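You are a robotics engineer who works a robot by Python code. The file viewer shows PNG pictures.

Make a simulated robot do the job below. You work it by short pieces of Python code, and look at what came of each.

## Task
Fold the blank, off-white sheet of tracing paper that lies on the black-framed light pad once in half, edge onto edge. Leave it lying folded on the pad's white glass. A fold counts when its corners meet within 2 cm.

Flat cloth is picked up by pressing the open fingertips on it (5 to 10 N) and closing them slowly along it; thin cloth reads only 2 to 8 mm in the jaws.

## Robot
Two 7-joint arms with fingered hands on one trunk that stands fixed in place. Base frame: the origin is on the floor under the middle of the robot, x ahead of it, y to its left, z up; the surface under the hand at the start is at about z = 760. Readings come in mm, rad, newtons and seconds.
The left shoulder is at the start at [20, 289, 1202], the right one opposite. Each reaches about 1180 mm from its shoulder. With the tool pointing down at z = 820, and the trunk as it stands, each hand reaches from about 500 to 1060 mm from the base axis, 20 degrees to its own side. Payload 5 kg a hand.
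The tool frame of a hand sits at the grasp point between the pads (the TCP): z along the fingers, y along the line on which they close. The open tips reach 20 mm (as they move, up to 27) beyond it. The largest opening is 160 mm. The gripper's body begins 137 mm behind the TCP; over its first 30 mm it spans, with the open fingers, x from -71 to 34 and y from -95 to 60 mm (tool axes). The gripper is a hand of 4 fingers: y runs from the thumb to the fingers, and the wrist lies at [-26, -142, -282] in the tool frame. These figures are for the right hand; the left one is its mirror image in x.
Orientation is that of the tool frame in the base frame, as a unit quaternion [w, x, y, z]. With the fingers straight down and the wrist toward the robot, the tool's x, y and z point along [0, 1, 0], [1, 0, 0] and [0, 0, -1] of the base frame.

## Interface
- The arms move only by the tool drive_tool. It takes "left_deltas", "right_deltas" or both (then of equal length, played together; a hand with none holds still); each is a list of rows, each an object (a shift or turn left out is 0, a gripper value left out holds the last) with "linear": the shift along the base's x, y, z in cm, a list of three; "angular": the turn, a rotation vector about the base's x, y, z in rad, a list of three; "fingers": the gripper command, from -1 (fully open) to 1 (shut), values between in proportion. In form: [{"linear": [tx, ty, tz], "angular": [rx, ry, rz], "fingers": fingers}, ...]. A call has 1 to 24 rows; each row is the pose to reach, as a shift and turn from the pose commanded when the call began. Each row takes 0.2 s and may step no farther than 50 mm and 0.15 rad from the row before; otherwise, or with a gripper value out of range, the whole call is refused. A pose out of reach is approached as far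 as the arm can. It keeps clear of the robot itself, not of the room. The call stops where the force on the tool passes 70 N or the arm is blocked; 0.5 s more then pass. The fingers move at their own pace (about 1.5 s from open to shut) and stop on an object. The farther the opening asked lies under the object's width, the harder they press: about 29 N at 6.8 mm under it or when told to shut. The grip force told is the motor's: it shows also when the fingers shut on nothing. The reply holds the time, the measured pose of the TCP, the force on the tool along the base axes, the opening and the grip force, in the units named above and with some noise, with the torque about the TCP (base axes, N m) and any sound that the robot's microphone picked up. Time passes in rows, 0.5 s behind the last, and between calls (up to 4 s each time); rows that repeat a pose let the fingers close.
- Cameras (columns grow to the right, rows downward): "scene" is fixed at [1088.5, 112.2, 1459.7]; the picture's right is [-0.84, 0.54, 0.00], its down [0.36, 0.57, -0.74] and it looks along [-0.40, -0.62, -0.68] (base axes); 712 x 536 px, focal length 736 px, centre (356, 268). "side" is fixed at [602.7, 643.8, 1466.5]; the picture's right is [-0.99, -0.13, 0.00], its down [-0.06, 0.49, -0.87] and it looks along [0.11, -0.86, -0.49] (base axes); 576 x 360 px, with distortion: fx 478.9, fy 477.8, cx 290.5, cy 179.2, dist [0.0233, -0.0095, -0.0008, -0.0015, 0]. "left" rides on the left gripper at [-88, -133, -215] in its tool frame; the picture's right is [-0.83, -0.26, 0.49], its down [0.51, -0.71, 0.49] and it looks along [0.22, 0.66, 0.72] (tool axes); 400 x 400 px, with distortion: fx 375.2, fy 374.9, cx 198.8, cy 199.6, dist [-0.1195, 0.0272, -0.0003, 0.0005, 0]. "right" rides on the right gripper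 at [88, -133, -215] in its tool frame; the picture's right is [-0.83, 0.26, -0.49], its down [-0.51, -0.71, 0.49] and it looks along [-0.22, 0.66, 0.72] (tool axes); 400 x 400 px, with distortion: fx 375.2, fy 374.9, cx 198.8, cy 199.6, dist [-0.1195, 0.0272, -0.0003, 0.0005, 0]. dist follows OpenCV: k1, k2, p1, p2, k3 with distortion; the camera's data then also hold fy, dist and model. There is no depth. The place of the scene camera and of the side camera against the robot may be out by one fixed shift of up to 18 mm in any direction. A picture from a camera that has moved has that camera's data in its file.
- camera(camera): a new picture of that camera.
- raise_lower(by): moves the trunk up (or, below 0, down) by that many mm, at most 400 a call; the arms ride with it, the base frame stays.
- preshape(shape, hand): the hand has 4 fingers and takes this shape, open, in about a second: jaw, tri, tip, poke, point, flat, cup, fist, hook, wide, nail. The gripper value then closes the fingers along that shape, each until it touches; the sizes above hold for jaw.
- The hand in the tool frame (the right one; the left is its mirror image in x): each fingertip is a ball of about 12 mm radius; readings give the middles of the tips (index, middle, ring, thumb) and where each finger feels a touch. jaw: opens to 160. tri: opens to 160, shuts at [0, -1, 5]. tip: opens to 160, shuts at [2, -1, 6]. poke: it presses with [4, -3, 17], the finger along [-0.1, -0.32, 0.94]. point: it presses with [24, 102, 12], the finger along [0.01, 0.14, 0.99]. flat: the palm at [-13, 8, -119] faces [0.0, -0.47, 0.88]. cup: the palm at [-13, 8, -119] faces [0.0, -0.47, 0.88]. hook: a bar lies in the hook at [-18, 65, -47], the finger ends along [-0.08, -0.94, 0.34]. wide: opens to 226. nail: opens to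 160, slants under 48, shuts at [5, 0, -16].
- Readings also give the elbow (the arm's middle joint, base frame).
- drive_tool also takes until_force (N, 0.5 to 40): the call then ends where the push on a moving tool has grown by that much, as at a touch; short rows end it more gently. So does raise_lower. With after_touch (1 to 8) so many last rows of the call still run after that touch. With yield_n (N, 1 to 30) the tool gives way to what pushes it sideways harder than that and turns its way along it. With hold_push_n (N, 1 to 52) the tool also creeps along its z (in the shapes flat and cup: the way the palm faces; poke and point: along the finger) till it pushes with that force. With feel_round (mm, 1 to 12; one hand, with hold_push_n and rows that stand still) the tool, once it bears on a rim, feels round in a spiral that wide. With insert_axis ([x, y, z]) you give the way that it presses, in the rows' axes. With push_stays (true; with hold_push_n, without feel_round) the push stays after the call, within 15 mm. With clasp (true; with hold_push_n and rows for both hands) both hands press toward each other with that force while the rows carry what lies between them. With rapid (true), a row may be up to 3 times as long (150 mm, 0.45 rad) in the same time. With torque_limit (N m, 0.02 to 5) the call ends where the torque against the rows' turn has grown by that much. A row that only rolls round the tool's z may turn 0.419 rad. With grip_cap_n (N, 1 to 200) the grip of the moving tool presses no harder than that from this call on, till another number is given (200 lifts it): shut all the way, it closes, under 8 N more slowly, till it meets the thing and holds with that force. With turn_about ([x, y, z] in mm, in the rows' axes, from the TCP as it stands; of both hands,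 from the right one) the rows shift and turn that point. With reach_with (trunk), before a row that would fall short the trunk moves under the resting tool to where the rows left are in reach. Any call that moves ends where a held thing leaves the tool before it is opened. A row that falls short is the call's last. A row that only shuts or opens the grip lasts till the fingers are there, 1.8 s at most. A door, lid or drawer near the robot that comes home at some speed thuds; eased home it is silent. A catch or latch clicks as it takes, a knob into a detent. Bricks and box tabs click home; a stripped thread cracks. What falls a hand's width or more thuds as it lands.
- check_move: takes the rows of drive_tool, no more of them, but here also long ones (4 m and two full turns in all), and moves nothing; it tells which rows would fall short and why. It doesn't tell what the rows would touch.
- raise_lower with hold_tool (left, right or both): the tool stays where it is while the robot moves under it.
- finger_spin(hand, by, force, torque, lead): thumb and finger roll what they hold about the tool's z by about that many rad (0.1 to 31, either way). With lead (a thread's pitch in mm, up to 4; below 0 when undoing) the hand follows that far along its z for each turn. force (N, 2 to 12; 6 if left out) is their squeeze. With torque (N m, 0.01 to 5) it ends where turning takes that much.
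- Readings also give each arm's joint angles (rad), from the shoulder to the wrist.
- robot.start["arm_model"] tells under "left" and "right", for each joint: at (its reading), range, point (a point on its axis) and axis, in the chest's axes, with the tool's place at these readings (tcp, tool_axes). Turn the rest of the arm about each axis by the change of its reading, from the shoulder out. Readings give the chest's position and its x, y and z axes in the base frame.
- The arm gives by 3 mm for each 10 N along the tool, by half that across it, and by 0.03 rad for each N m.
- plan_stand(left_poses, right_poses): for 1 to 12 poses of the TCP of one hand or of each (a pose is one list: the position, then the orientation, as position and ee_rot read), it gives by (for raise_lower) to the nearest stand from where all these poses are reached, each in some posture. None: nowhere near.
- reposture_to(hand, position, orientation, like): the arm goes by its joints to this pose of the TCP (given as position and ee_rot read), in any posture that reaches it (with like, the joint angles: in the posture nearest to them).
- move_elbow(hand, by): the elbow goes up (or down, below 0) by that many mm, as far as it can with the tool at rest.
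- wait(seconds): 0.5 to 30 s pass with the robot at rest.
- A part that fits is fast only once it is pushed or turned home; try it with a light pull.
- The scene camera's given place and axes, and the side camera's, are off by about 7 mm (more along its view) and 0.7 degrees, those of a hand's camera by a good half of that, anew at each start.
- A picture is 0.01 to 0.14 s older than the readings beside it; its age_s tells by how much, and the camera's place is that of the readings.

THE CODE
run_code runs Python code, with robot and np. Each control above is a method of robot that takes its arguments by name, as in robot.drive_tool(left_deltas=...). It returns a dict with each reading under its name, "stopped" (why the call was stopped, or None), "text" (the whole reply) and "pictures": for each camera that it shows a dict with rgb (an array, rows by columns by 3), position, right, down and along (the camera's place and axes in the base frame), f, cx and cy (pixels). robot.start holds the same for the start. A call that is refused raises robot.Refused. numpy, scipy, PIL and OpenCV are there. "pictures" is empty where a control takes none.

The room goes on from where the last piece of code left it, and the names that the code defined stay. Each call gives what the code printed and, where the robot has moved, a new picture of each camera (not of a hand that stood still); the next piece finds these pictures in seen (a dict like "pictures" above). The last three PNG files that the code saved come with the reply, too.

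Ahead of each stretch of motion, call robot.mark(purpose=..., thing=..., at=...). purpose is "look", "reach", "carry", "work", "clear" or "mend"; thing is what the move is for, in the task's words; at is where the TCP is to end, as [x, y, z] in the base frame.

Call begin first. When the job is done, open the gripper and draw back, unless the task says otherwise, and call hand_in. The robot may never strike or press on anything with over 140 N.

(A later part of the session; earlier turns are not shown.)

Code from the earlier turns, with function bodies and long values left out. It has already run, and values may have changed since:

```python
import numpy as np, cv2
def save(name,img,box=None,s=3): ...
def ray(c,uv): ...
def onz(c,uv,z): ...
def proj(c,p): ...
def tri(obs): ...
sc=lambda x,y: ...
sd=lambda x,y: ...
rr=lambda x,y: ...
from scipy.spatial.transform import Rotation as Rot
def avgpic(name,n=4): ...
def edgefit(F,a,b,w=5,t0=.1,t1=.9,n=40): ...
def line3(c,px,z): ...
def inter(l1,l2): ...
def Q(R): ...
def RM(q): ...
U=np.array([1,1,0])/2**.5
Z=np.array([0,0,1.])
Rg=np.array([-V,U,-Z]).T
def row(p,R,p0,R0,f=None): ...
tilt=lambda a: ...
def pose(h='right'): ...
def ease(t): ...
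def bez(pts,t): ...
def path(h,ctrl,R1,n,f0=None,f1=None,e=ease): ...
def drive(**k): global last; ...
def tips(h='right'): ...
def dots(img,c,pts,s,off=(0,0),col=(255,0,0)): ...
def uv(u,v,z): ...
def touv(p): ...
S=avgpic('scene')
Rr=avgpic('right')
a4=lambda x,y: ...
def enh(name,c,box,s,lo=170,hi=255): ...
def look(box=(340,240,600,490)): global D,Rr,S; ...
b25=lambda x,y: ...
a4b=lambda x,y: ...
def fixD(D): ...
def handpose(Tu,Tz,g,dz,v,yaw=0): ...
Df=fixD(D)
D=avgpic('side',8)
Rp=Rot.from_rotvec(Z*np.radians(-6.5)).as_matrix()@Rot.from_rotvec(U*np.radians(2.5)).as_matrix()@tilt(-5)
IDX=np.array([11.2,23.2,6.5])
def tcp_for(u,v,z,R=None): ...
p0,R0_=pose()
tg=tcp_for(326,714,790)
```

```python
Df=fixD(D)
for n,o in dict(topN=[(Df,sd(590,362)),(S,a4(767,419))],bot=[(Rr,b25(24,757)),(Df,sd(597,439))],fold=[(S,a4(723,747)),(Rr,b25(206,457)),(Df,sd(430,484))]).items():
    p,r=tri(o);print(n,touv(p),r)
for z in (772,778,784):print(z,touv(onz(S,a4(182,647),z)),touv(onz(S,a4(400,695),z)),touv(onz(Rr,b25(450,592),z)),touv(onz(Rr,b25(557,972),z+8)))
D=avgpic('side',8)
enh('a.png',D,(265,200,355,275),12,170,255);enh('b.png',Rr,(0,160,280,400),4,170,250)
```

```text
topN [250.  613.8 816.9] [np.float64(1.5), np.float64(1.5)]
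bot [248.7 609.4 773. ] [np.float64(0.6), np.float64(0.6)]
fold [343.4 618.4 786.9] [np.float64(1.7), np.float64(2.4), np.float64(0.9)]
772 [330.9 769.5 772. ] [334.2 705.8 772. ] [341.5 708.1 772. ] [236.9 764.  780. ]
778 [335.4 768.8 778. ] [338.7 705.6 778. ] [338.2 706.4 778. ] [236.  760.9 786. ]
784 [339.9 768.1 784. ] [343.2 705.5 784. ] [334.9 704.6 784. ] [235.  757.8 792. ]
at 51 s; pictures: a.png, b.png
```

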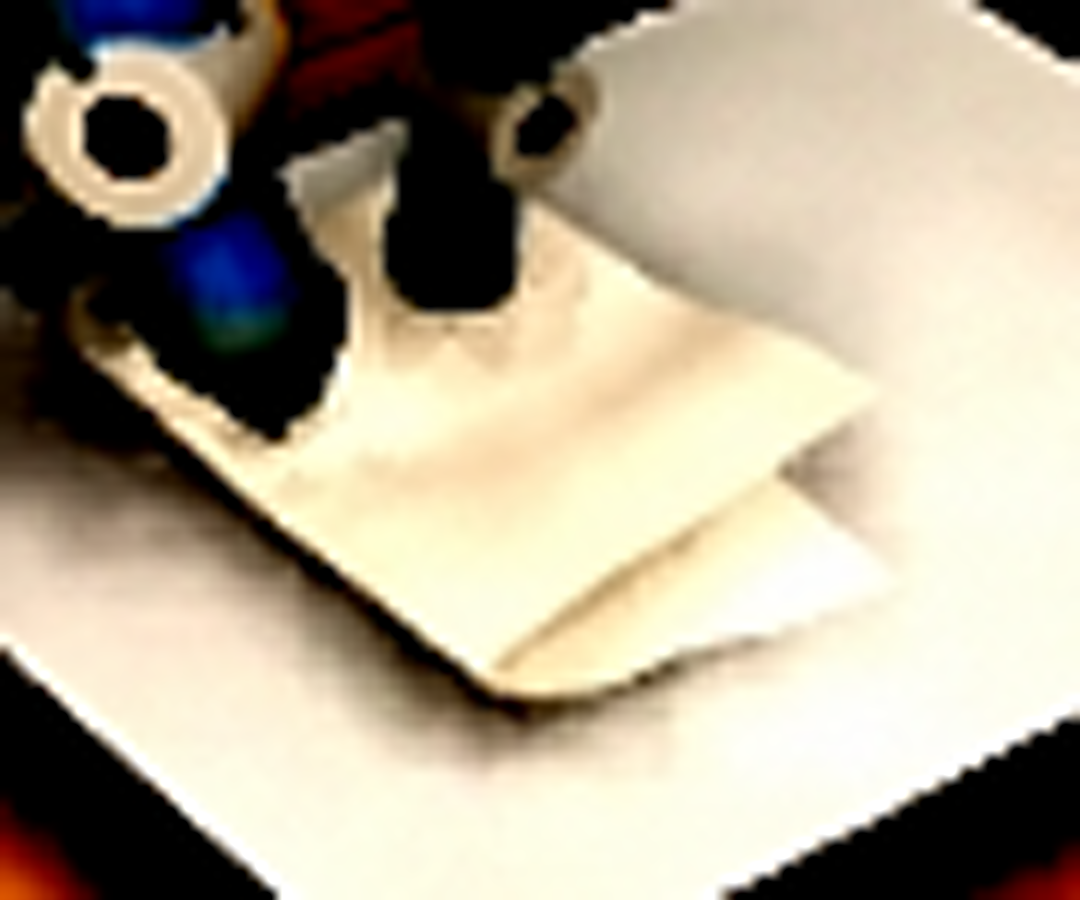

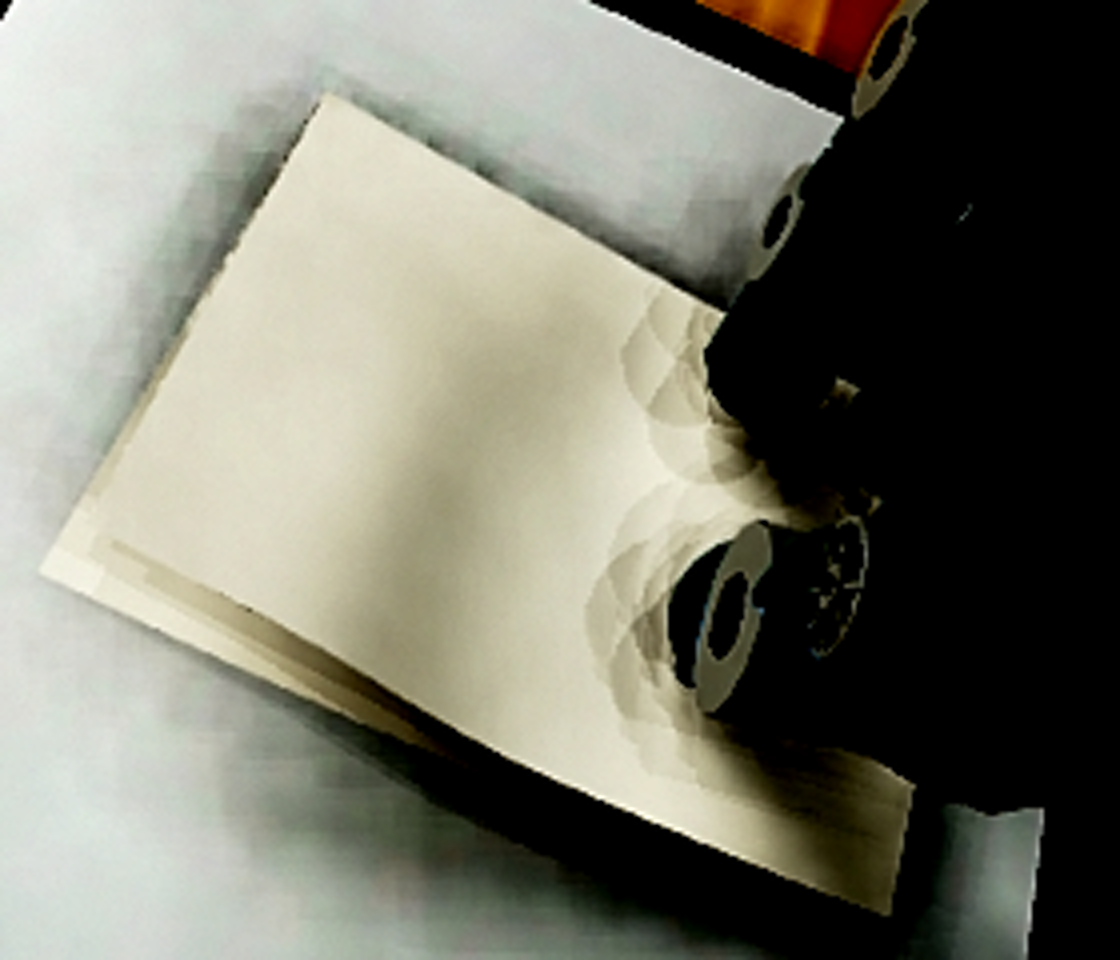

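```python
Rp=Rot.from_rotvec(Z*np.radians(-4)).as_matrix()@Rot.from_rotvec(U*np.radians(2.0)).as_matrix()@tilt(-6)
tg=tcp_for(333,726,790,Rp)
robot.mark(purpose='work',thing='fold of the tracing paper',at=(tg-4*Z).tolist())
p0,R0_=pose()
drive(right_deltas=path('right',[p0+Z*10,tg+Z*16,tg+2*Z],Rp,6))
print(touv(tips()))
look()
for z in (772,776,780):print(z,touv(onz(S,a4(182,647),z)))
```

```text
t: 53.0
left_position: [792.3, -0.5, 1007.6]
left_ee_rot: [-0.002, 0.707, 0.707, -0.001]
left_wrist_force: [-0.1, 0.5, -0.4]
left_ft_torque: [-0.01, 0.01, 0.01]
left_finger_gap: 159.7
left_gripper_force: 0.1
left_shape: jaw
left_fingertips: [[-10.3, 91.9, 5.2], [18.6, 92.8, 6.5], [48.4, 92.7, 0.0], [-0.3, -93.1, 3.1]]
left_joint angles: [2.253, 0.148, 0.846, 1.571, 1.588, 0.846, -1.73]
left_elbow: [380.6, 331.7, 1466.1]
right_position: [739.5, -301.3, 802.1]
right_ee_rot: [-0.039, 0.414, 0.908, -0.041]
right_wrist_force: [0.1, -0.3, 0.4]
right_ft_torque: [0.01, -0.01, 0.0]
right_finger_gap: 20.3
right_gripper_force: 0.1
right_shape: jaw
right_fingertips: [[11.0, 22.8, 5.9], [-19.2, 23.0, 5.9], [-47.5, 24.1, 0.8], [-0.2, -25.0, 4.3]]
right_joint angles: [2.053, 0.714, 0.602, 1.618, -0.974, -0.412, -0.265]
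right_elbow: [342.5, -565.9, 1335.7]
right joints allow a turn about the tool's z of: [2.094, -1.396]
trunk travel left (down, up): [-204.0, 486.0]
chest position: [34.0, -2.6, 1204.8]
chest axes: [[0.9996, 0.0, -0.0278], [0.0, 1.0, 0.0022], [0.0278, -0.0022, 0.9996]]
[[332.6 726.3 794.2]
 [330.7 756.4 793.1]
 [330.3 784.9 797. ]
 [284.6 734.3 800.5]]
772 [330.9 769.5 772. ]
776 [333.9 769.  776. ]
780 [336.9 768.5 780. ]
at 53 s; pictures: scene, right, side, a.png, b.png, c.png
```

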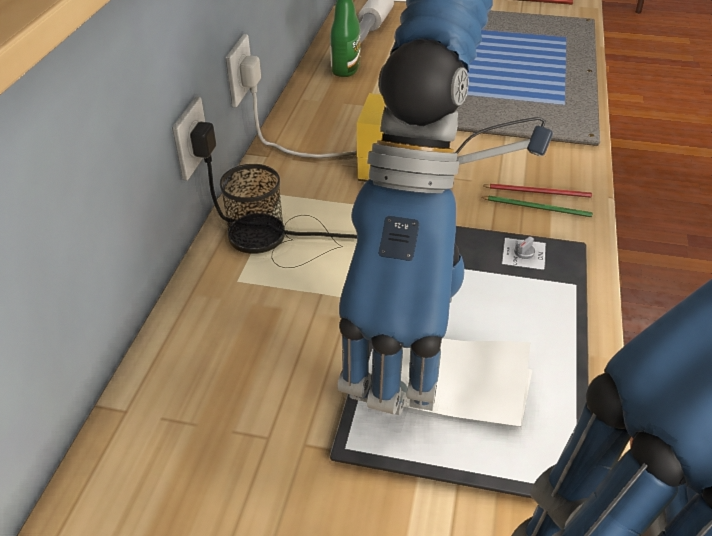

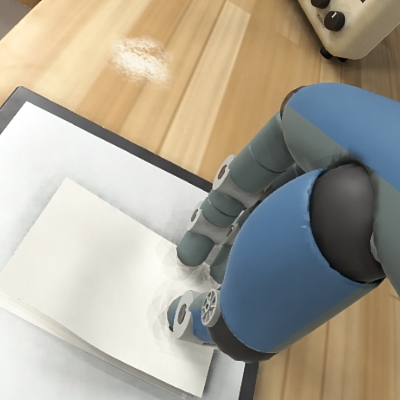

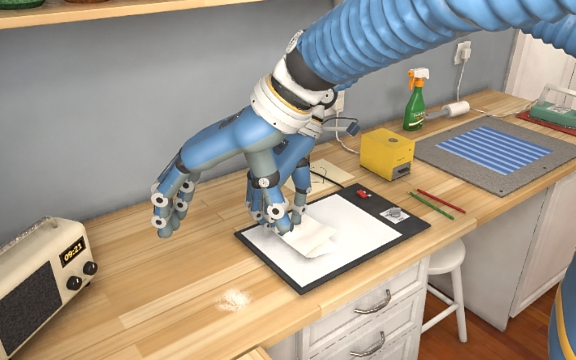

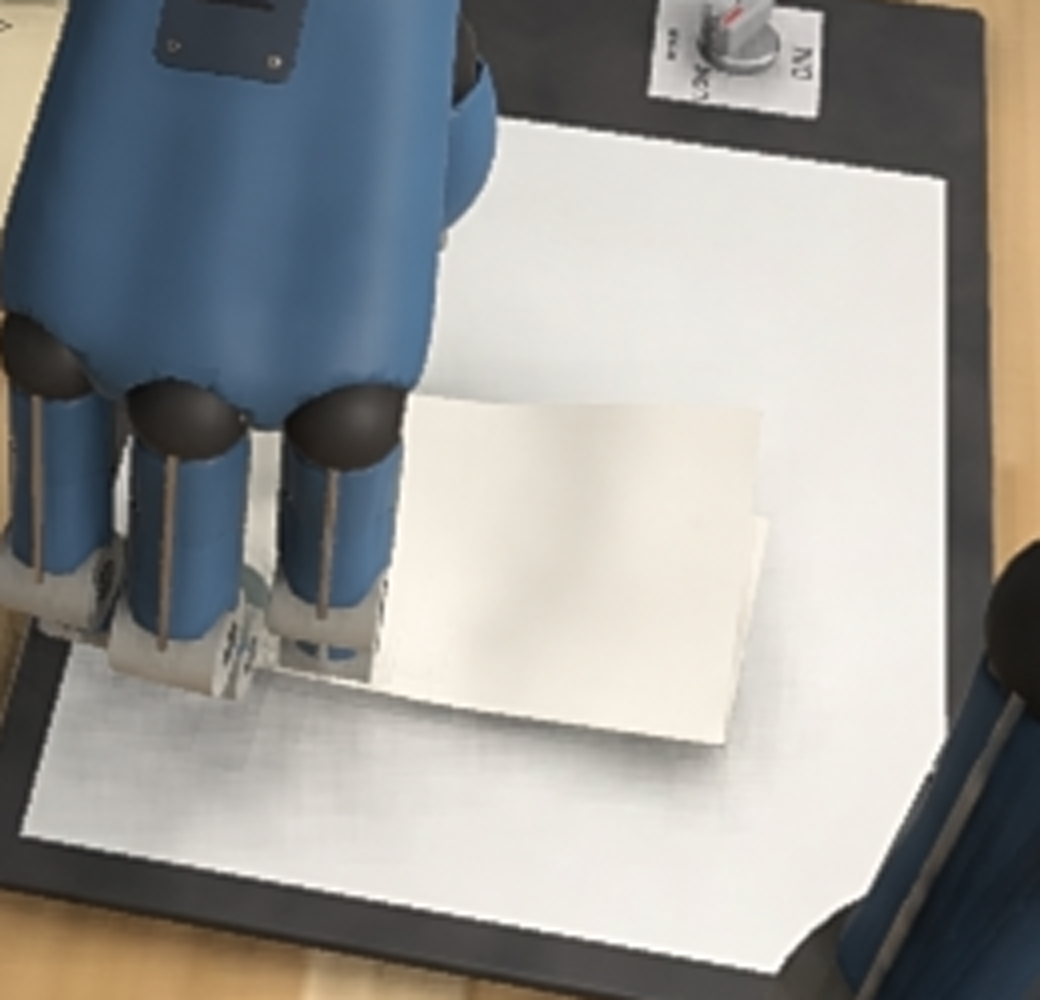

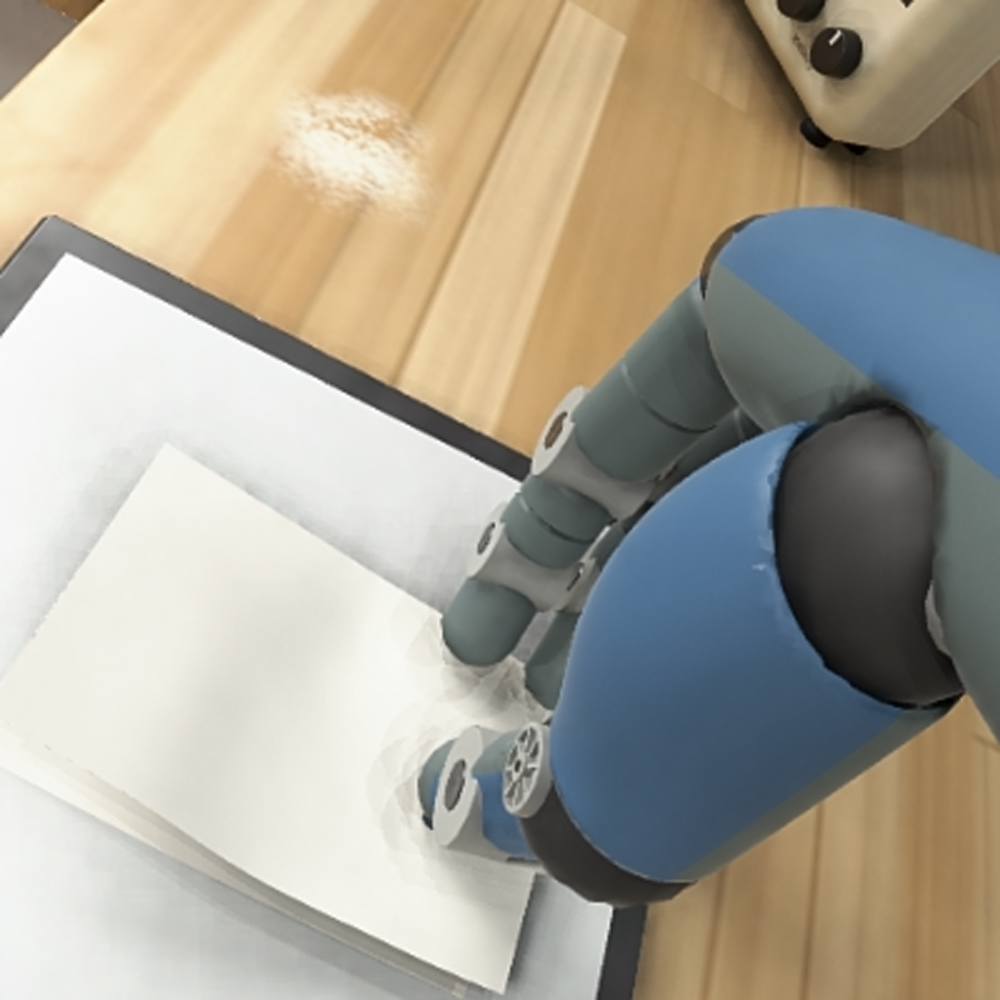

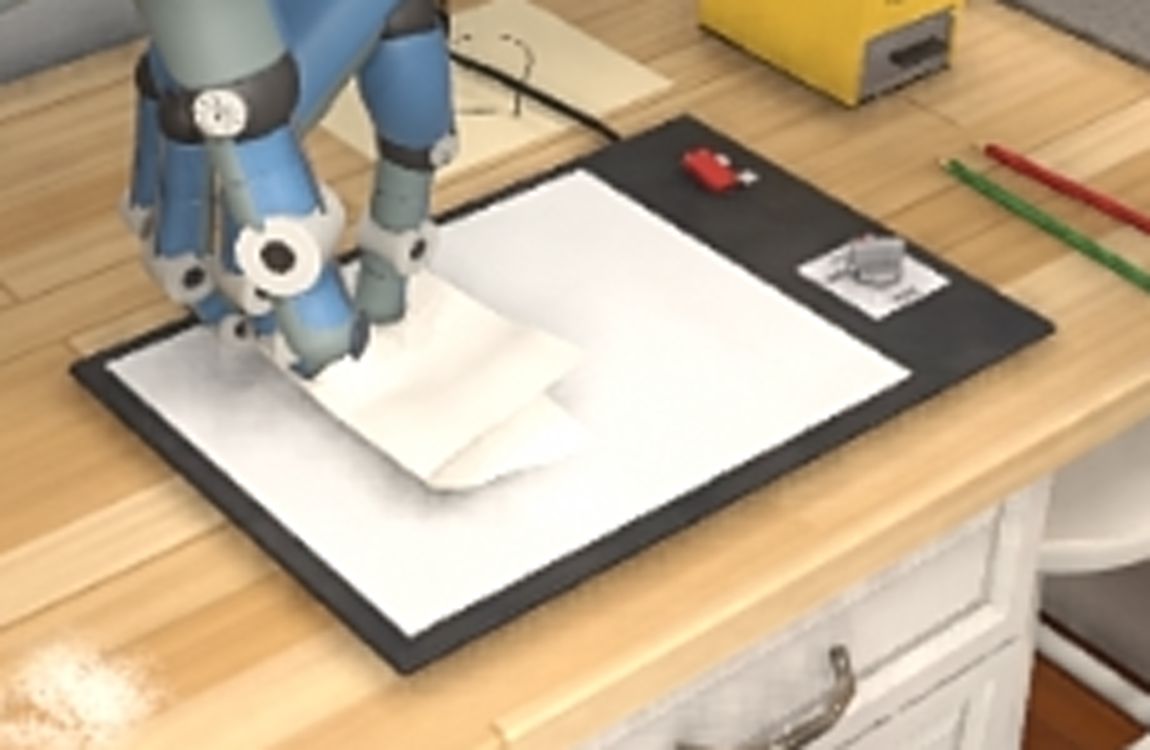

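```python
drive(right_deltas=[{'linear':(U*.1).tolist()}]*18,hold_push_n=20)
print(touv(tips()))
look()
```

```text
t: 56.8
left_position: [792.2, -0.4, 1007.7]
left_ee_rot: [-0.002, 0.707, 0.708, -0.001]
left_wrist_force: [0.0, 0.4, 0.1]
left_mean force: [0.09, -0.09, -0.04]
left_ft_torque: [0.0, -0.02, 0.02]
left_finger_gap: 159.7
left_gripper_force: 0.1
left_shape: jaw
left_fingertips: [[-10.3, 91.9, 5.2], [18.6, 92.8, 6.5], [48.4, 92.7, 0.0], [-0.3, -93.1, 3.1]]
left_joint angles: [2.248, 0.147, 0.846, 1.562, 1.59, 0.846, -1.735]
left_elbow: [382.0, 324.9, 1463.5]
right_position: [738.9, -300.9, 793.9]
right_ee_rot: [-0.036, 0.416, 0.908, -0.034]
right_wrist_force: [-5.9, -2.2, 19.5]
right_mean force: [-3.79, -1.02, 19.3]
right_ft_torque: [0.24, -0.17, 0.04]
right_finger_gap: 20.7
right_gripper_force: 0.0
right_shape: jaw
right_fingertips: [[11.0, 22.8, 5.9], [-18.9, 24.5, 5.8], [-47.5, 24.1, 0.8], [-0.2, -25.0, 4.3]]
right_touch: [[18.2, 23.5, 20.9], -, -, -]
right_joint angles: [2.033, 0.716, 0.604, 1.613, -0.967, -0.389, -0.281]
right_elbow: [345.3, -569.0, 1333.1]
right joints allow a turn about the tool's z of: [1.222, -1.396]
trunk travel left (down, up): [-204.0, 486.0]
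chest position: [31.6, -2.8, 1203.9]
chest axes: [[0.9997, 0.0, -0.0258], [0.0, 1.0, 0.0019], [0.0258, -0.0019, 0.9997]]
[[332.7 725.7 786.3]
 [332.1 755.6 785.2]
 [330.  784.3 789.1]
 [284.5 733.5 791.9]]
at 57 s; pictures: scene, right, side, a.png, b.png, c.png
```

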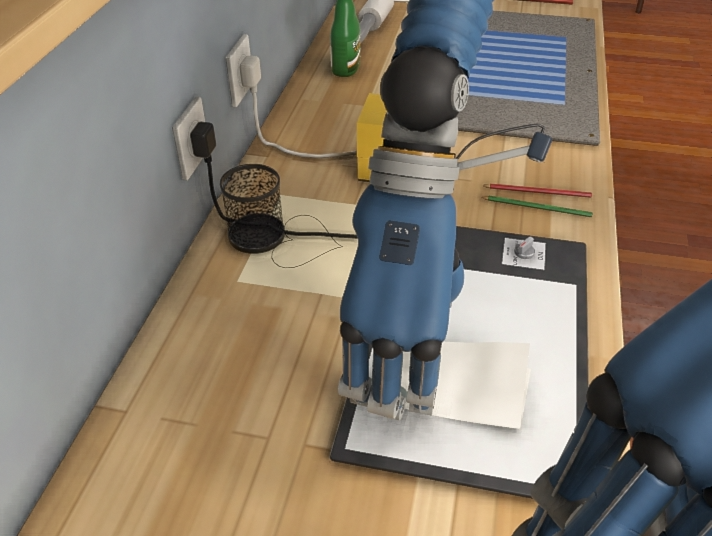

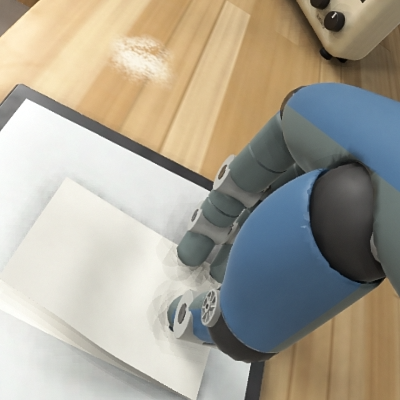

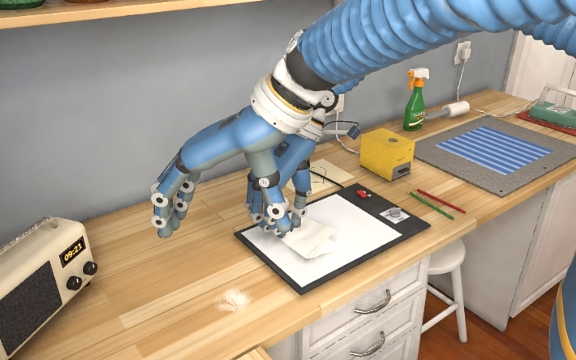

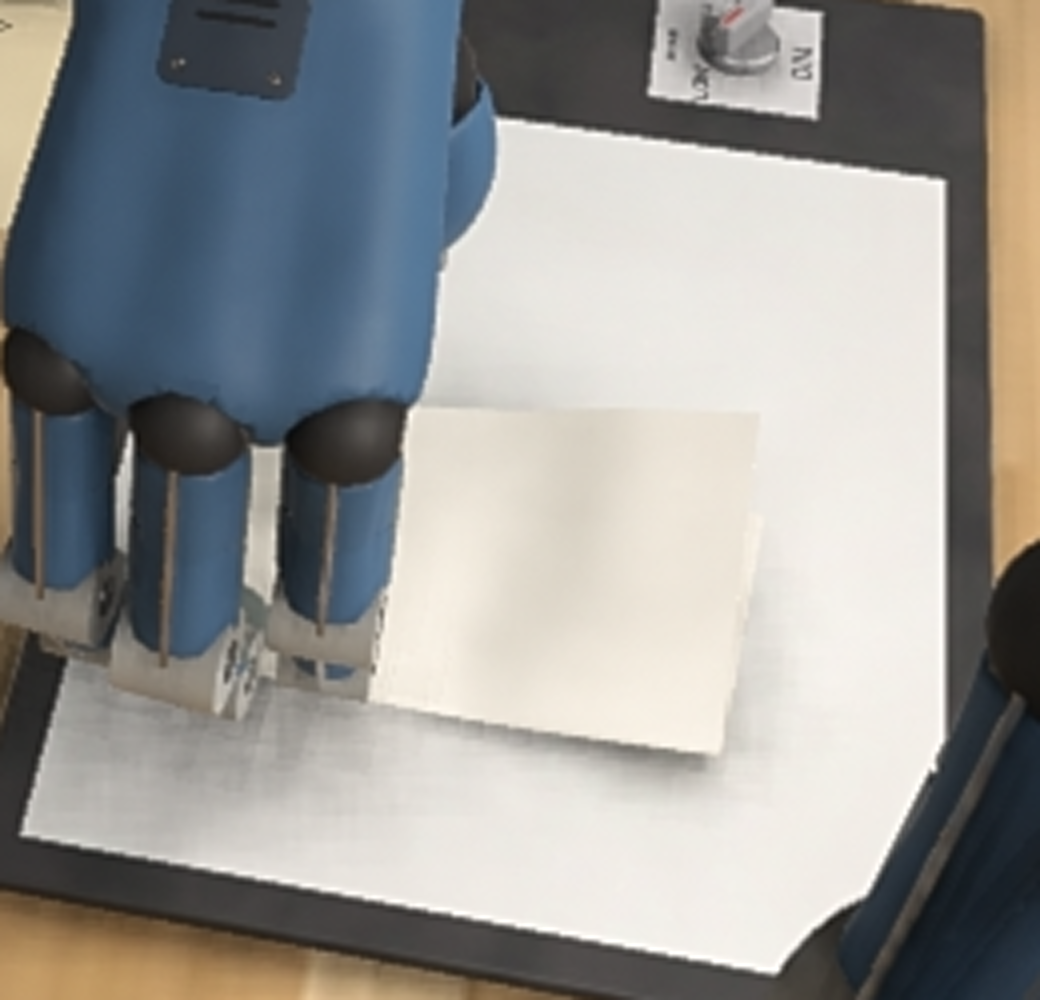

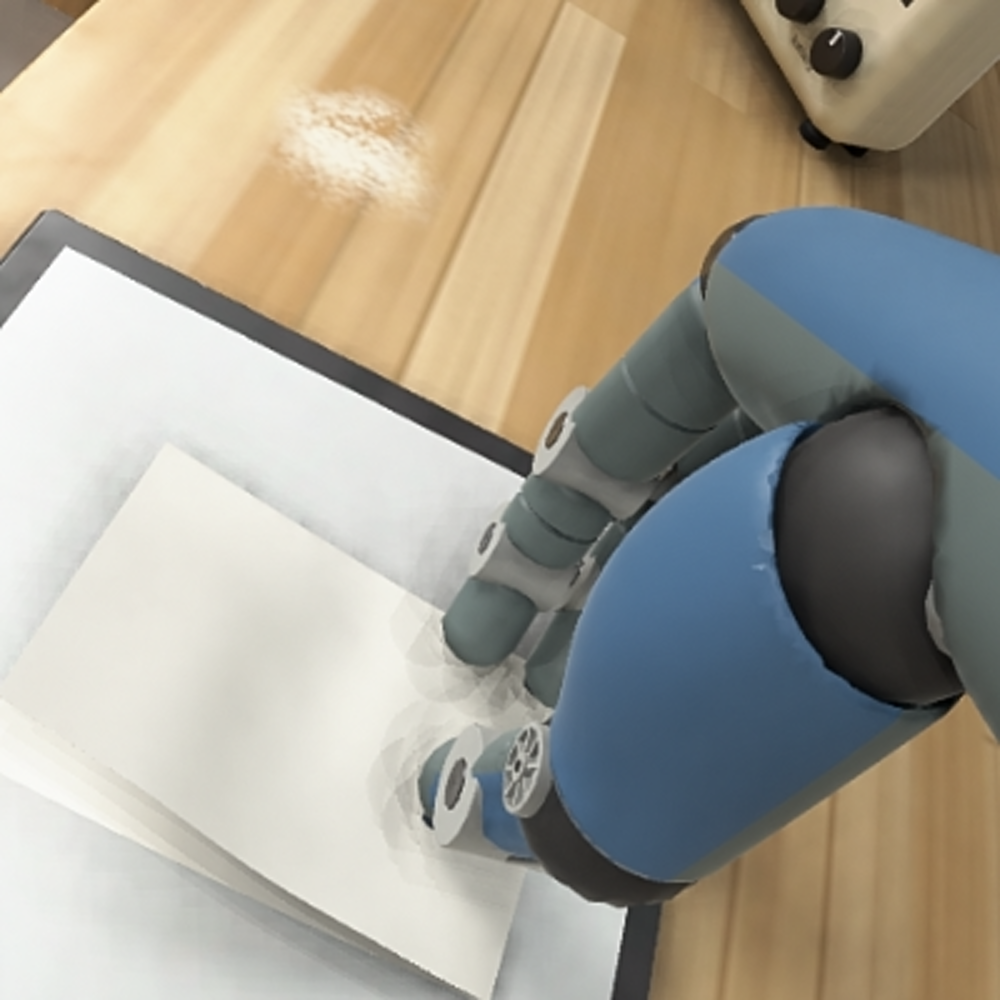

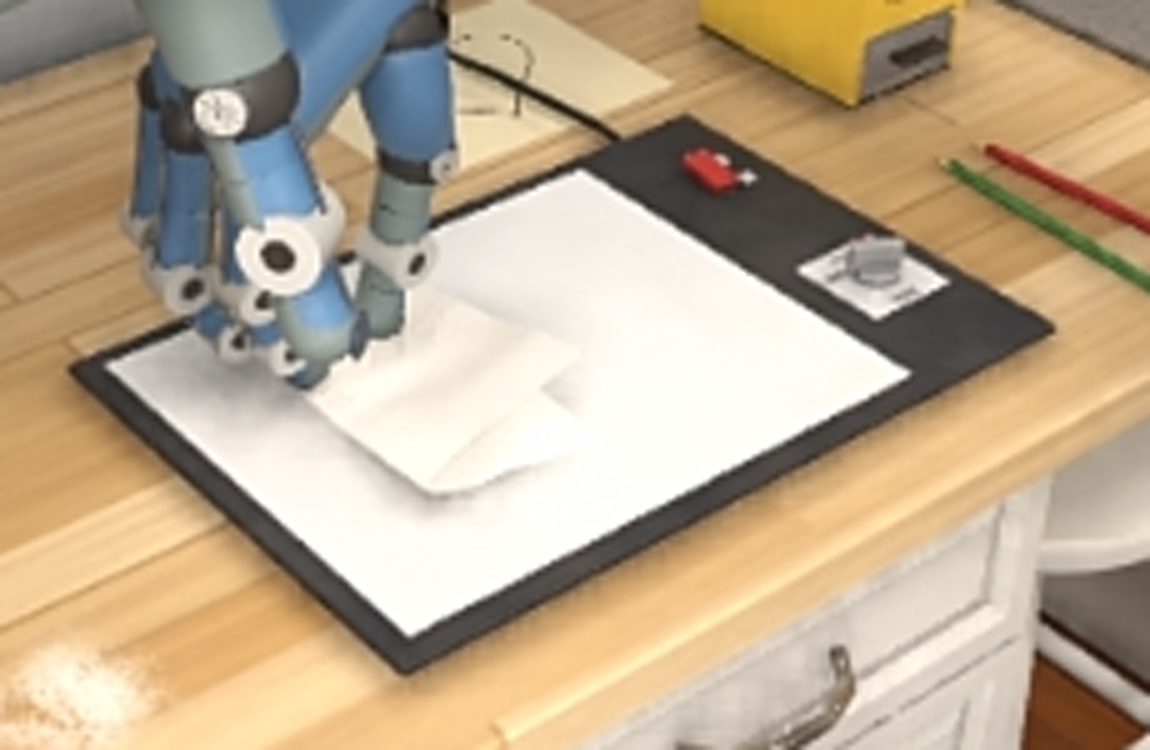

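```python
p0,R0_=pose()
tg=tcp_for(340,682,838,Rp)
robot.mark(purpose='reach',thing='fold of the tracing paper',at=tg.tolist())
drive(right_deltas=path('right',[p0+Z*45,p0+Z*58,tg],Rp,10))
print(touv(tips()))
look()
```

```text
t: 59.2
left_position: [792.5, -0.5, 1007.6]
left_ee_rot: [-0.002, 0.707, 0.708, -0.001]
left_wrist_force: [0.2, 0.9, 0.4]
left_ft_torque: [0.0, -0.02, -0.01]
left_finger_gap: 159.7
left_gripper_force: 0.1
left_shape: jaw
left_fingertips: [[-10.3, 91.9, 5.2], [18.6, 92.8, 6.5], [48.4, 92.7, 0.0], [-0.3, -93.1, 3.1]]
left_joint angles: [2.253, 0.147, 0.848, 1.569, 1.588, 0.848, -1.731]
left_elbow: [379.1, 330.4, 1465.0]
right_position: [712.6, -265.8, 836.5]
right_ee_rot: [-0.039, 0.412, 0.909, -0.048]
right_wrist_force: [-0.5, -0.6, 0.1]
right_ft_torque: [-0.02, 0.03, -0.01]
right_finger_gap: 21.3
right_gripper_force: 0.1
right_shape: jaw
right_fingertips: [[11.0, 23.9, 6.8], [-18.9, 24.5, 5.8], [-47.5, 24.1, 0.8], [-0.2, -25.0, 4.3]]
right_joint angles: [2.183, 0.644, 0.515, 1.733, -0.977, -0.375, -0.15]
right_elbow: [337.3, -543.7, 1386.2]
right joints allow a turn about the tool's z of: [1.92, -1.745]
trunk travel left (down, up): [-204.0, 486.0]
chest position: [34.6, -1.6, 1204.1]
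chest axes: [[0.9996, 0.0, -0.0277], [0.0, 1.0, 0.0019], [0.0277, -0.0019, 0.9996]]
[[339.6 682.1 827.2]
 [338.3 712.  827.2]
 [336.5 740.7 831.3]
 [290.6 690.3 835.2]]
at 59 s; pictures: scene, right, side, a.png, b.png, c.png
```

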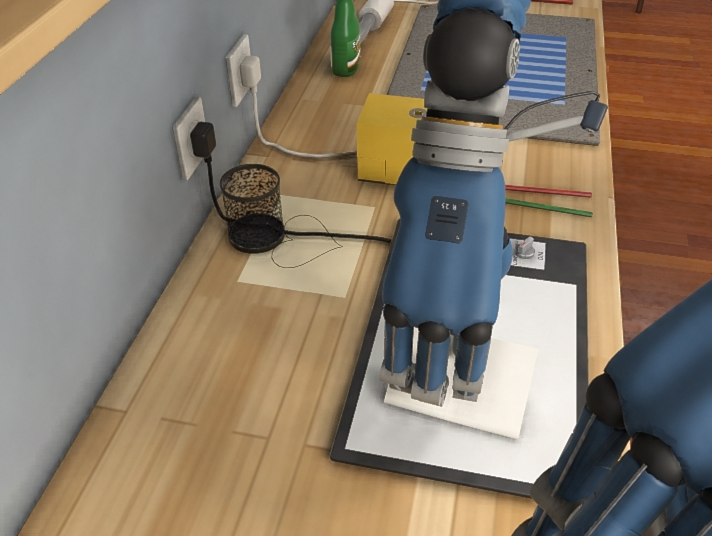

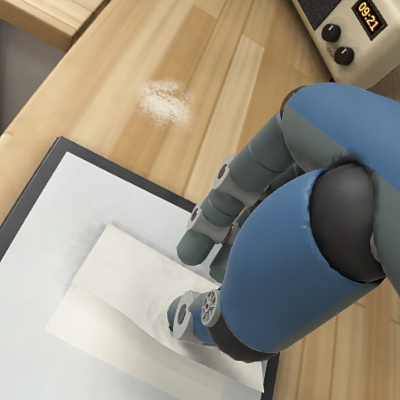

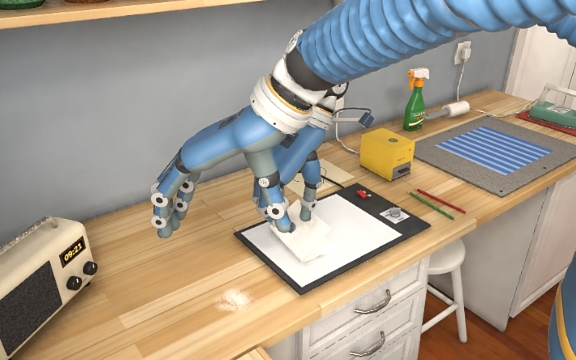

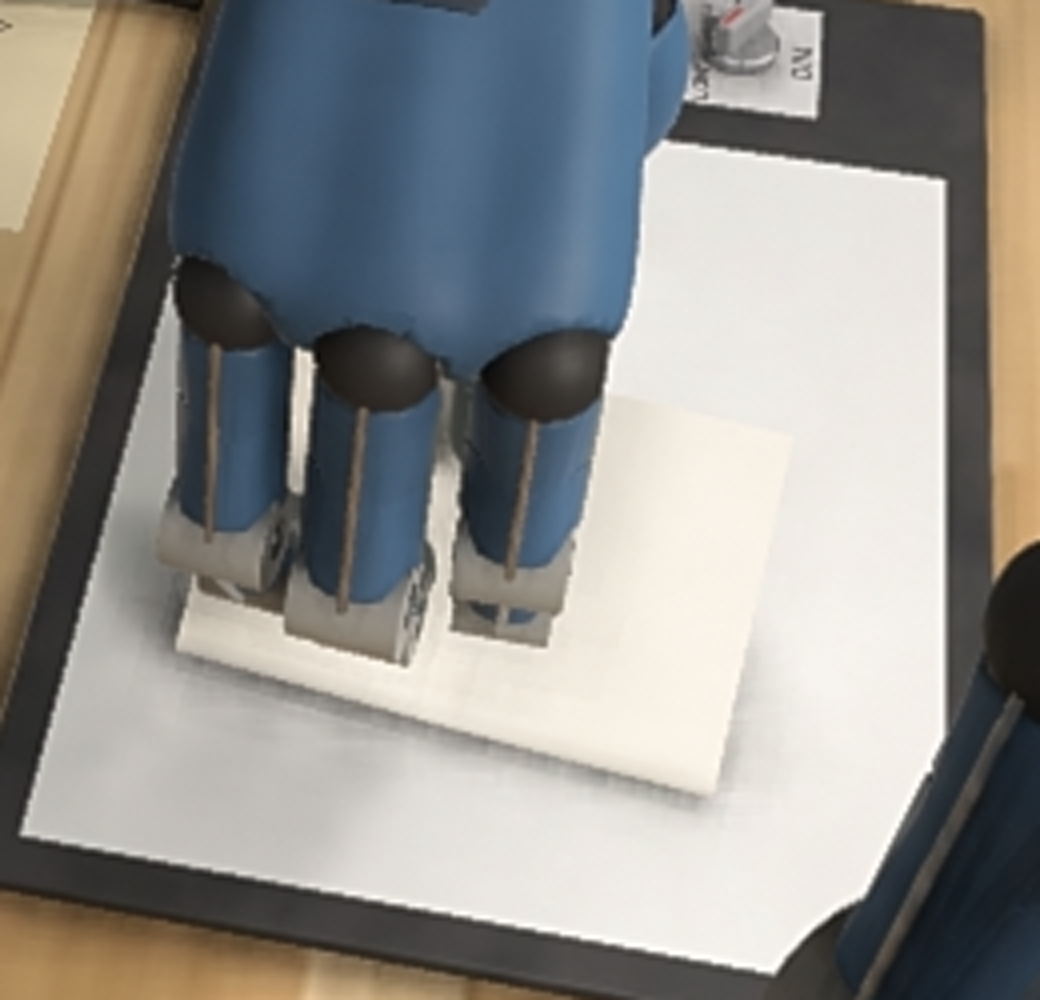

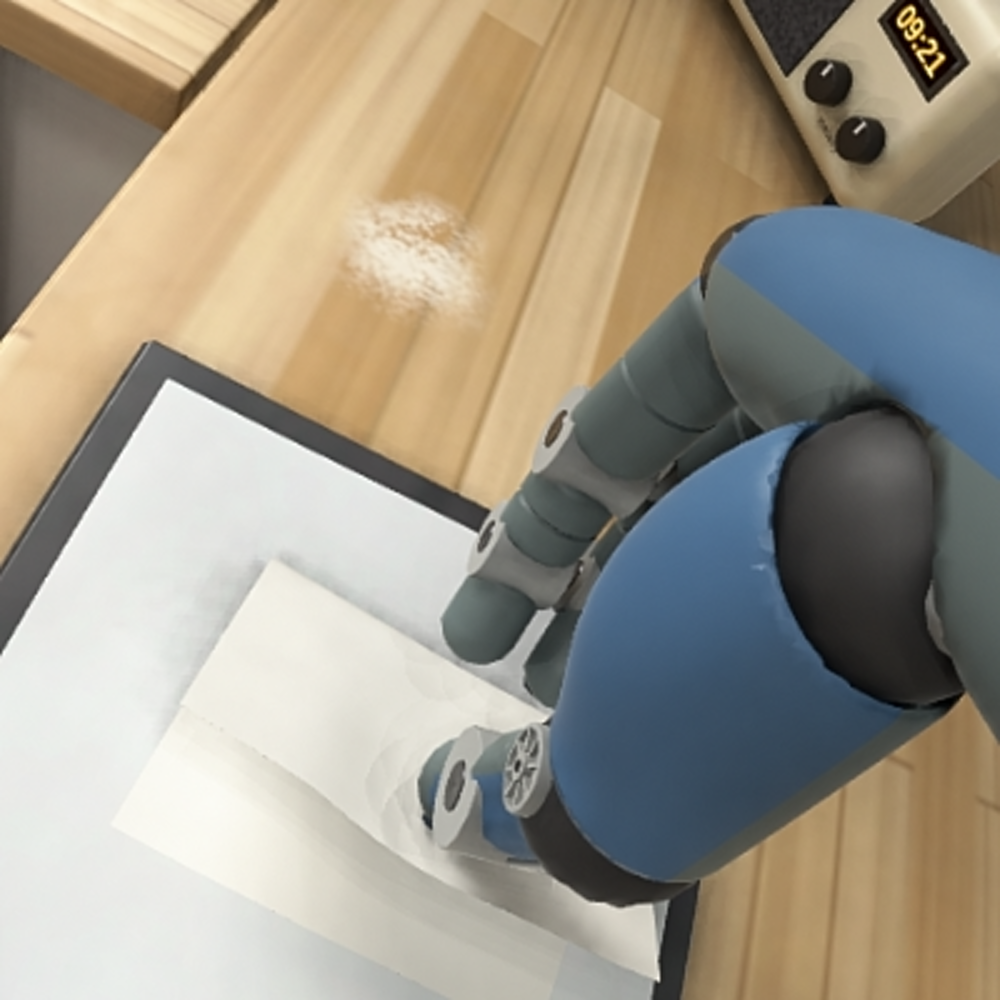

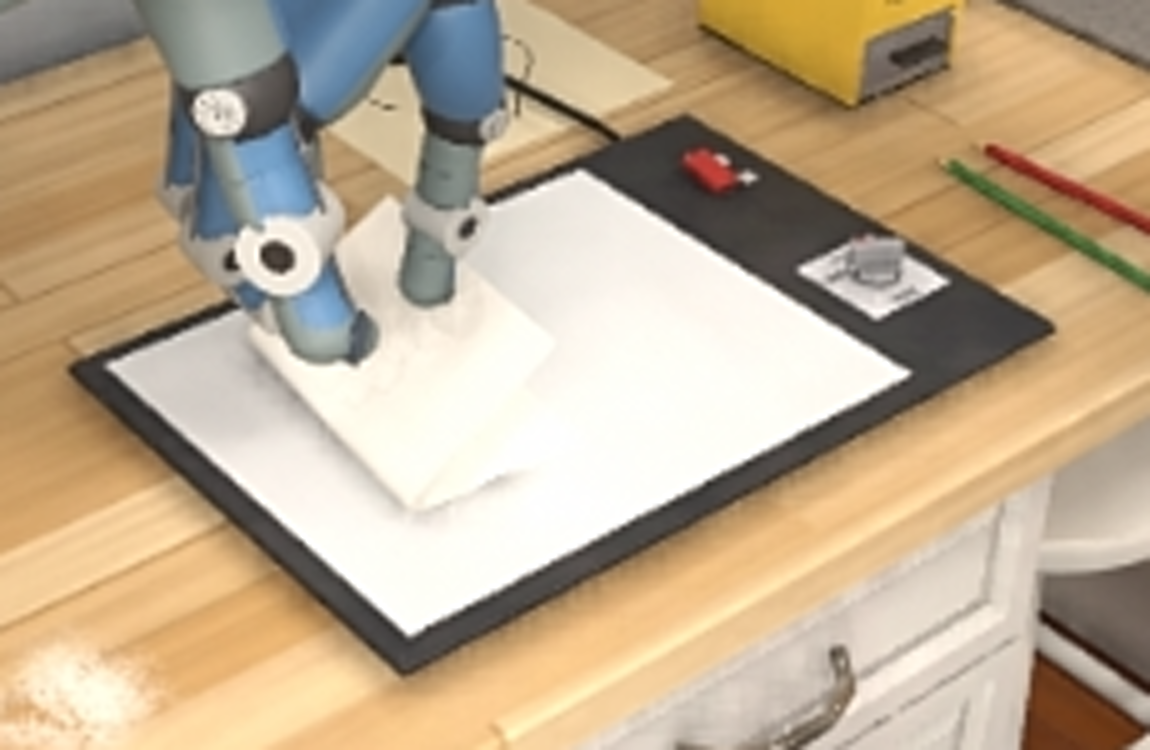

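```python
D=avgpic('side',16);S=avgpic('scene',8);Df=fixD(D)
def chroma(name,c,box,s):
    F=c['rgb'][...,0]-c['rgb'][...,2];F=F[box[1]:box[3],box[0]:box[2]]
    G=c['rgb'][box[1]:box[3],box[0]:box[2],2]
    a=np.clip((F+2)/26*255,0,255);b=np.clip((G-200)/55*255,0,255)
    save(name,np.hstack([a,b]).astype(np.uint8),None,s)
chroma('a.png',D,(265,192,345,272),10)
enh('b.png',S,(370,300,560,460),6,190,255)
for n,o in dict(topN=[(Df,sd(554,342)),(S,a4(793,436)),(Rr,b25(180,705))],topF=[(Df,sd(388,196)),(Rr,b25(660,981))],fold=[(S,a4(712,797)),(Rr,b25(275,558)),(Df,sd(413,510))]).items():
    p,r=tri(o);print(n,touv(p),r)
print(touv(onz(Rr,b25(112,824),772)),touv(onz(S,a4(176,651),778)))
```

```text
topN [276.8 610.5 841.2] [np.float64(1.1), np.float64(1.6), np.float64(1.2)]
topF [257.  756.5 838.1] [np.float64(0.5), np.float64(0.5)]
fold [352.4 619.1 776. ] [np.float64(1.5), np.float64(2.1), np.float64(0.9)]
[255.4 610.1 772. ] [337.2 770.2 778. ]
at 59 s; pictures: a.png, b.png
```

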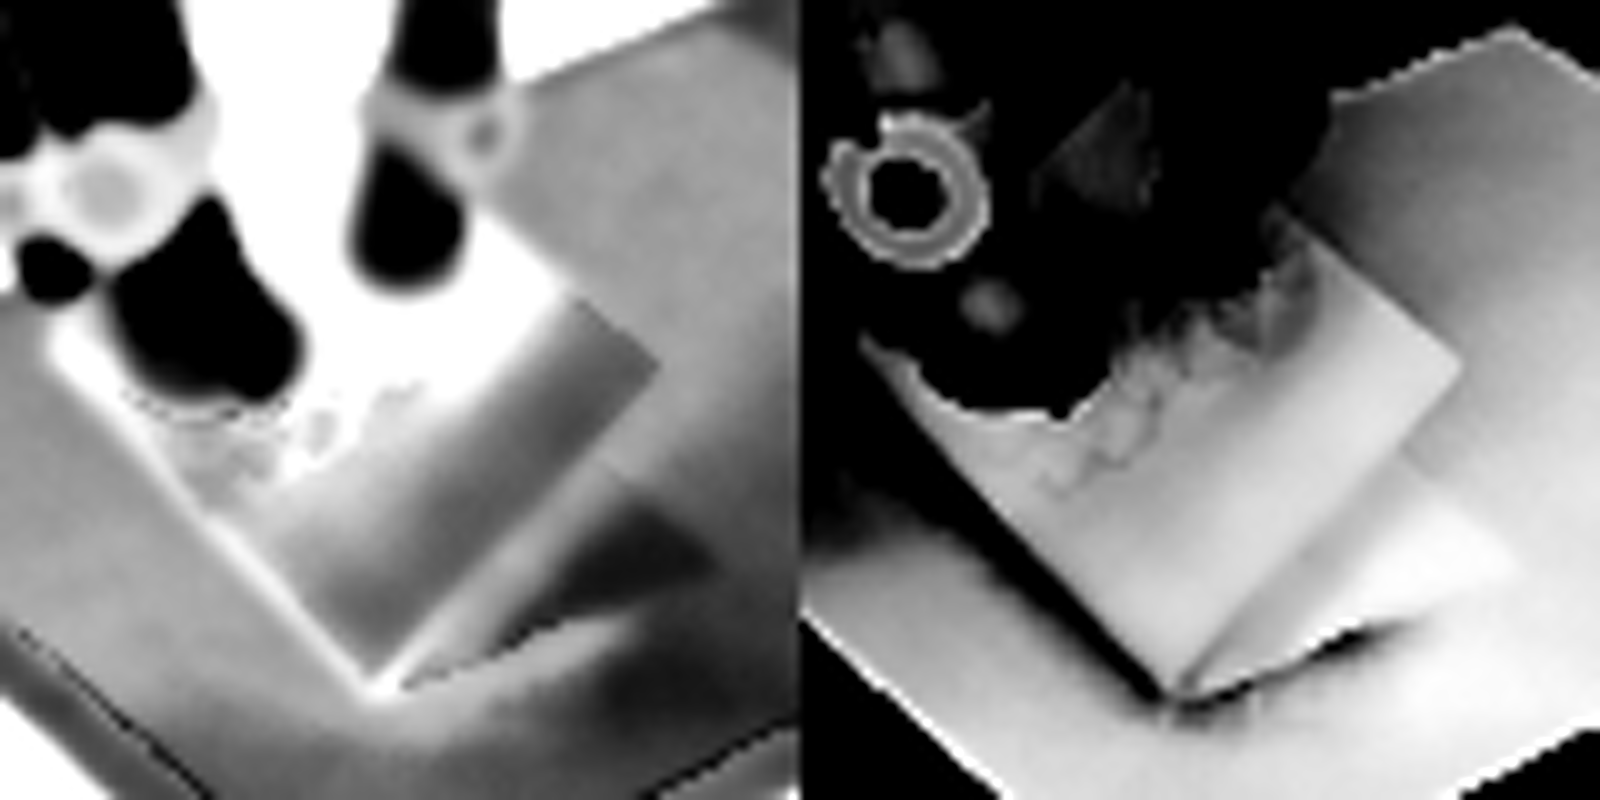

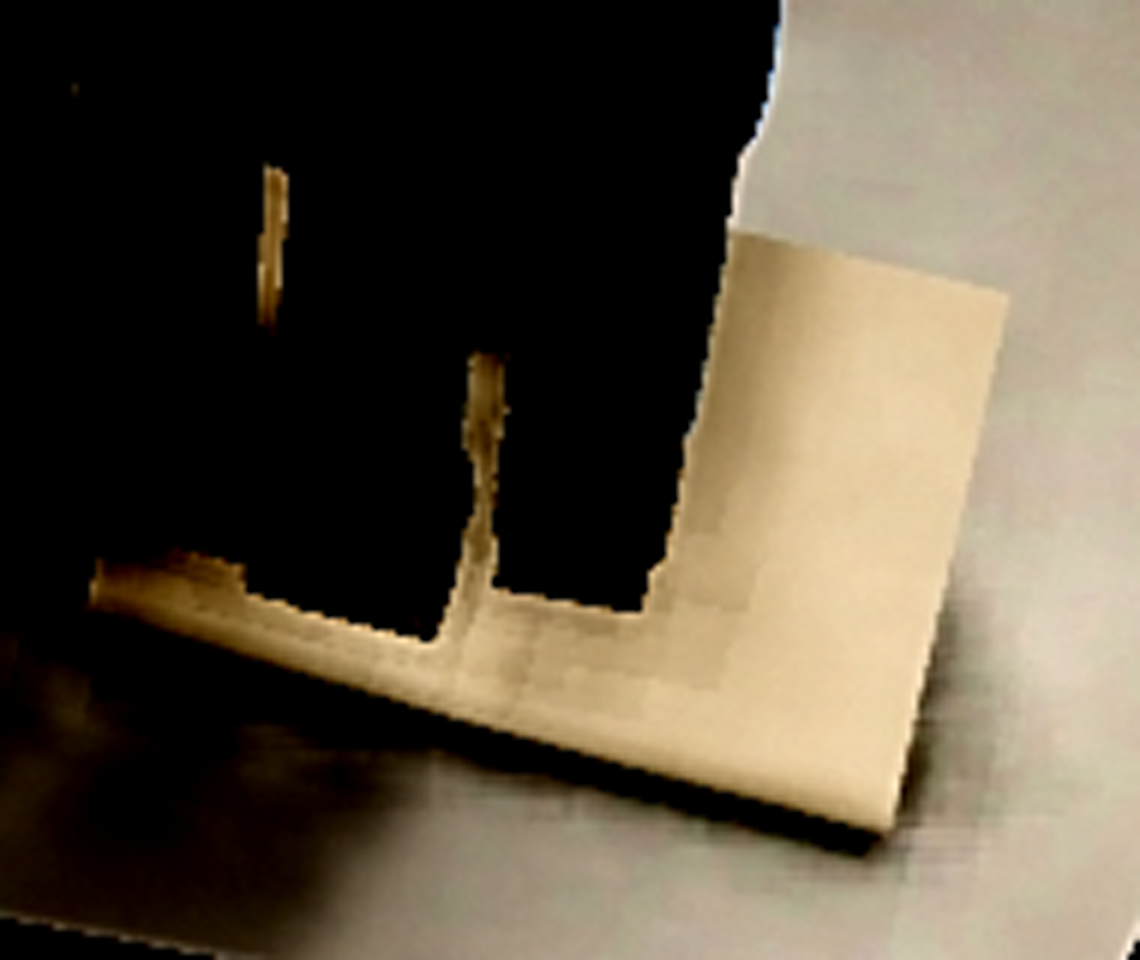

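```python
def Ry(yaw,a=0,roll=0):
    R=Rot.from_rotvec(Z*np.radians(yaw)).as_matrix()@Rg
    return R@Rot.from_rotvec([-np.radians(a),0,0]).as_matrix()@Rot.from_rotvec([0,np.radians(roll),0]).as_matrix()
print(np.round(Ry(0,10)-tilt(10),3))
p0,R0_=pose()
Rr_=Ry(-96)
print(touv(Rr_.T))
rows=[row(uv(320,680,875),Ry(-45),p0,R0_),row(uv(330,650,860),Rr_,p0,R0_),row(uv(328,650,793),Rr_,p0,R0_),row(uv(322,705,793),Rr_,p0,R0_)]
print(robot.check_move(right_deltas=rows)['text'])
```

```text
[[ 0.  0. -0.]
 [ 0.  0. -0.]
 [-0.  0.  0.]]
[[ 1.   0.1  0. ]
 [-0.1  1.   0. ]
 [ 0.   0.  -1. ]]
every row is in reach
right fingertips at the last pose, as now bent (base frame): [[749.0, -283.0, 787.0], [726.0, -302.0, 788.0], [704.0, -320.0, 794.0], [710.0, -252.0, 790.0]]
at 59 s; pictures: scene, side
```

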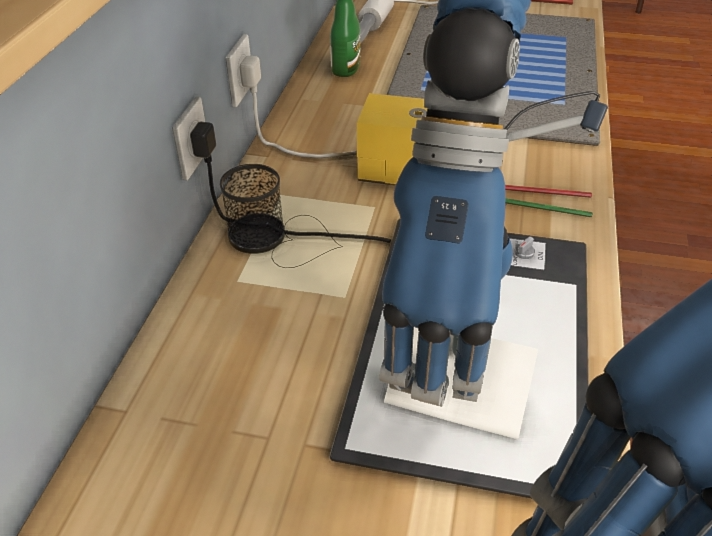

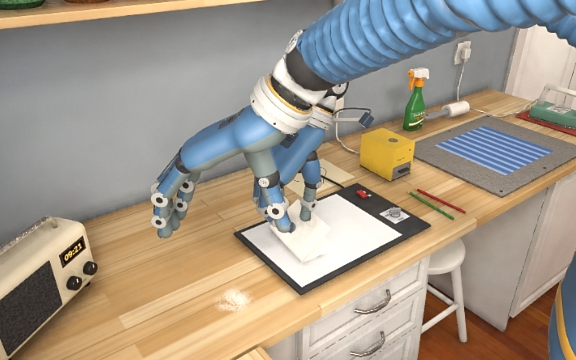

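```python
p0,R0_=pose();tg=uv(326,665,875)
n=16
rr_=path('right',[p0+Z*45,uv(326,685,885),tg],Rr_,n)
pl,Rl=pose('left')
ll_=path('left',[pl+np.array([0,80,0])],Rl,n,e=lambda t:ease(min(1,t*1.4)))
robot.mark(purpose='reach',thing='fold of the tracing paper',at=tg.tolist())
drive(right_deltas=rr_,left_deltas=ll_)
print(touv(tips()))
look()
```

```text
t: 63.2
left_position: [793.2, 80.3, 1007.9]
left_ee_rot: [0.0, 0.707, 0.707, -0.001]
left_wrist_force: [-1.1, -0.3, -0.3]
left_ft_torque: [0.0, 0.01, 0.01]
left_finger_gap: 159.7
left_gripper_force: 0.1
left_shape: jaw
left_fingertips: [[-10.3, 91.9, 5.2], [18.6, 92.8, 6.5], [48.4, 92.7, 0.0], [-0.3, -93.1, 3.1]]
left_joint angles: [2.283, 0.288, 0.799, 1.662, 1.541, 0.81, -1.773]
left_elbow: [365.8, 392.4, 1468.1]
right_position: [700.8, -238.6, 877.1]
right_ee_rot: [0.003, 0.942, 0.334, -0.005]
right_wrist_force: [-0.9, 0.9, -0.1]
right_ft_torque: [0.0, 0.0, 0.0]
right_finger_gap: 21.2
right_gripper_force: 0.0
right_shape: jaw
right_fingertips: [[11.0, 23.9, 6.8], [-18.9, 24.5, 5.8], [-47.5, 24.1, 0.8], [-0.2, -25.0, 4.3]]
right_joint angles: [2.456, -0.442, -0.014, 1.89, -0.817, -0.37, 1.969]
right_elbow: [304.0, -98.9, 1491.4]
left joints allow a turn about the tool's z of: [0.698, -1.745]
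right joints allow a turn about the tool's z of: [2.094, -0.349]
trunk travel left (down, up): [-204.0, 486.0]
chest position: [32.9, 0.5, 1204.3]
chest axes: [[0.9996, 0.0, -0.0273], [0.0, 1.0, -0.0008], [0.0273, 0.0008, 0.9996]]
[[335.2 689.2 870.2]
 [305.4 686.7 871.6]
 [277.1 683.3 876.9]
 [329.2 639.4 872.7]]
at 63 s; pictures: scene, right, left, side, a.png, b.png, c.png
```

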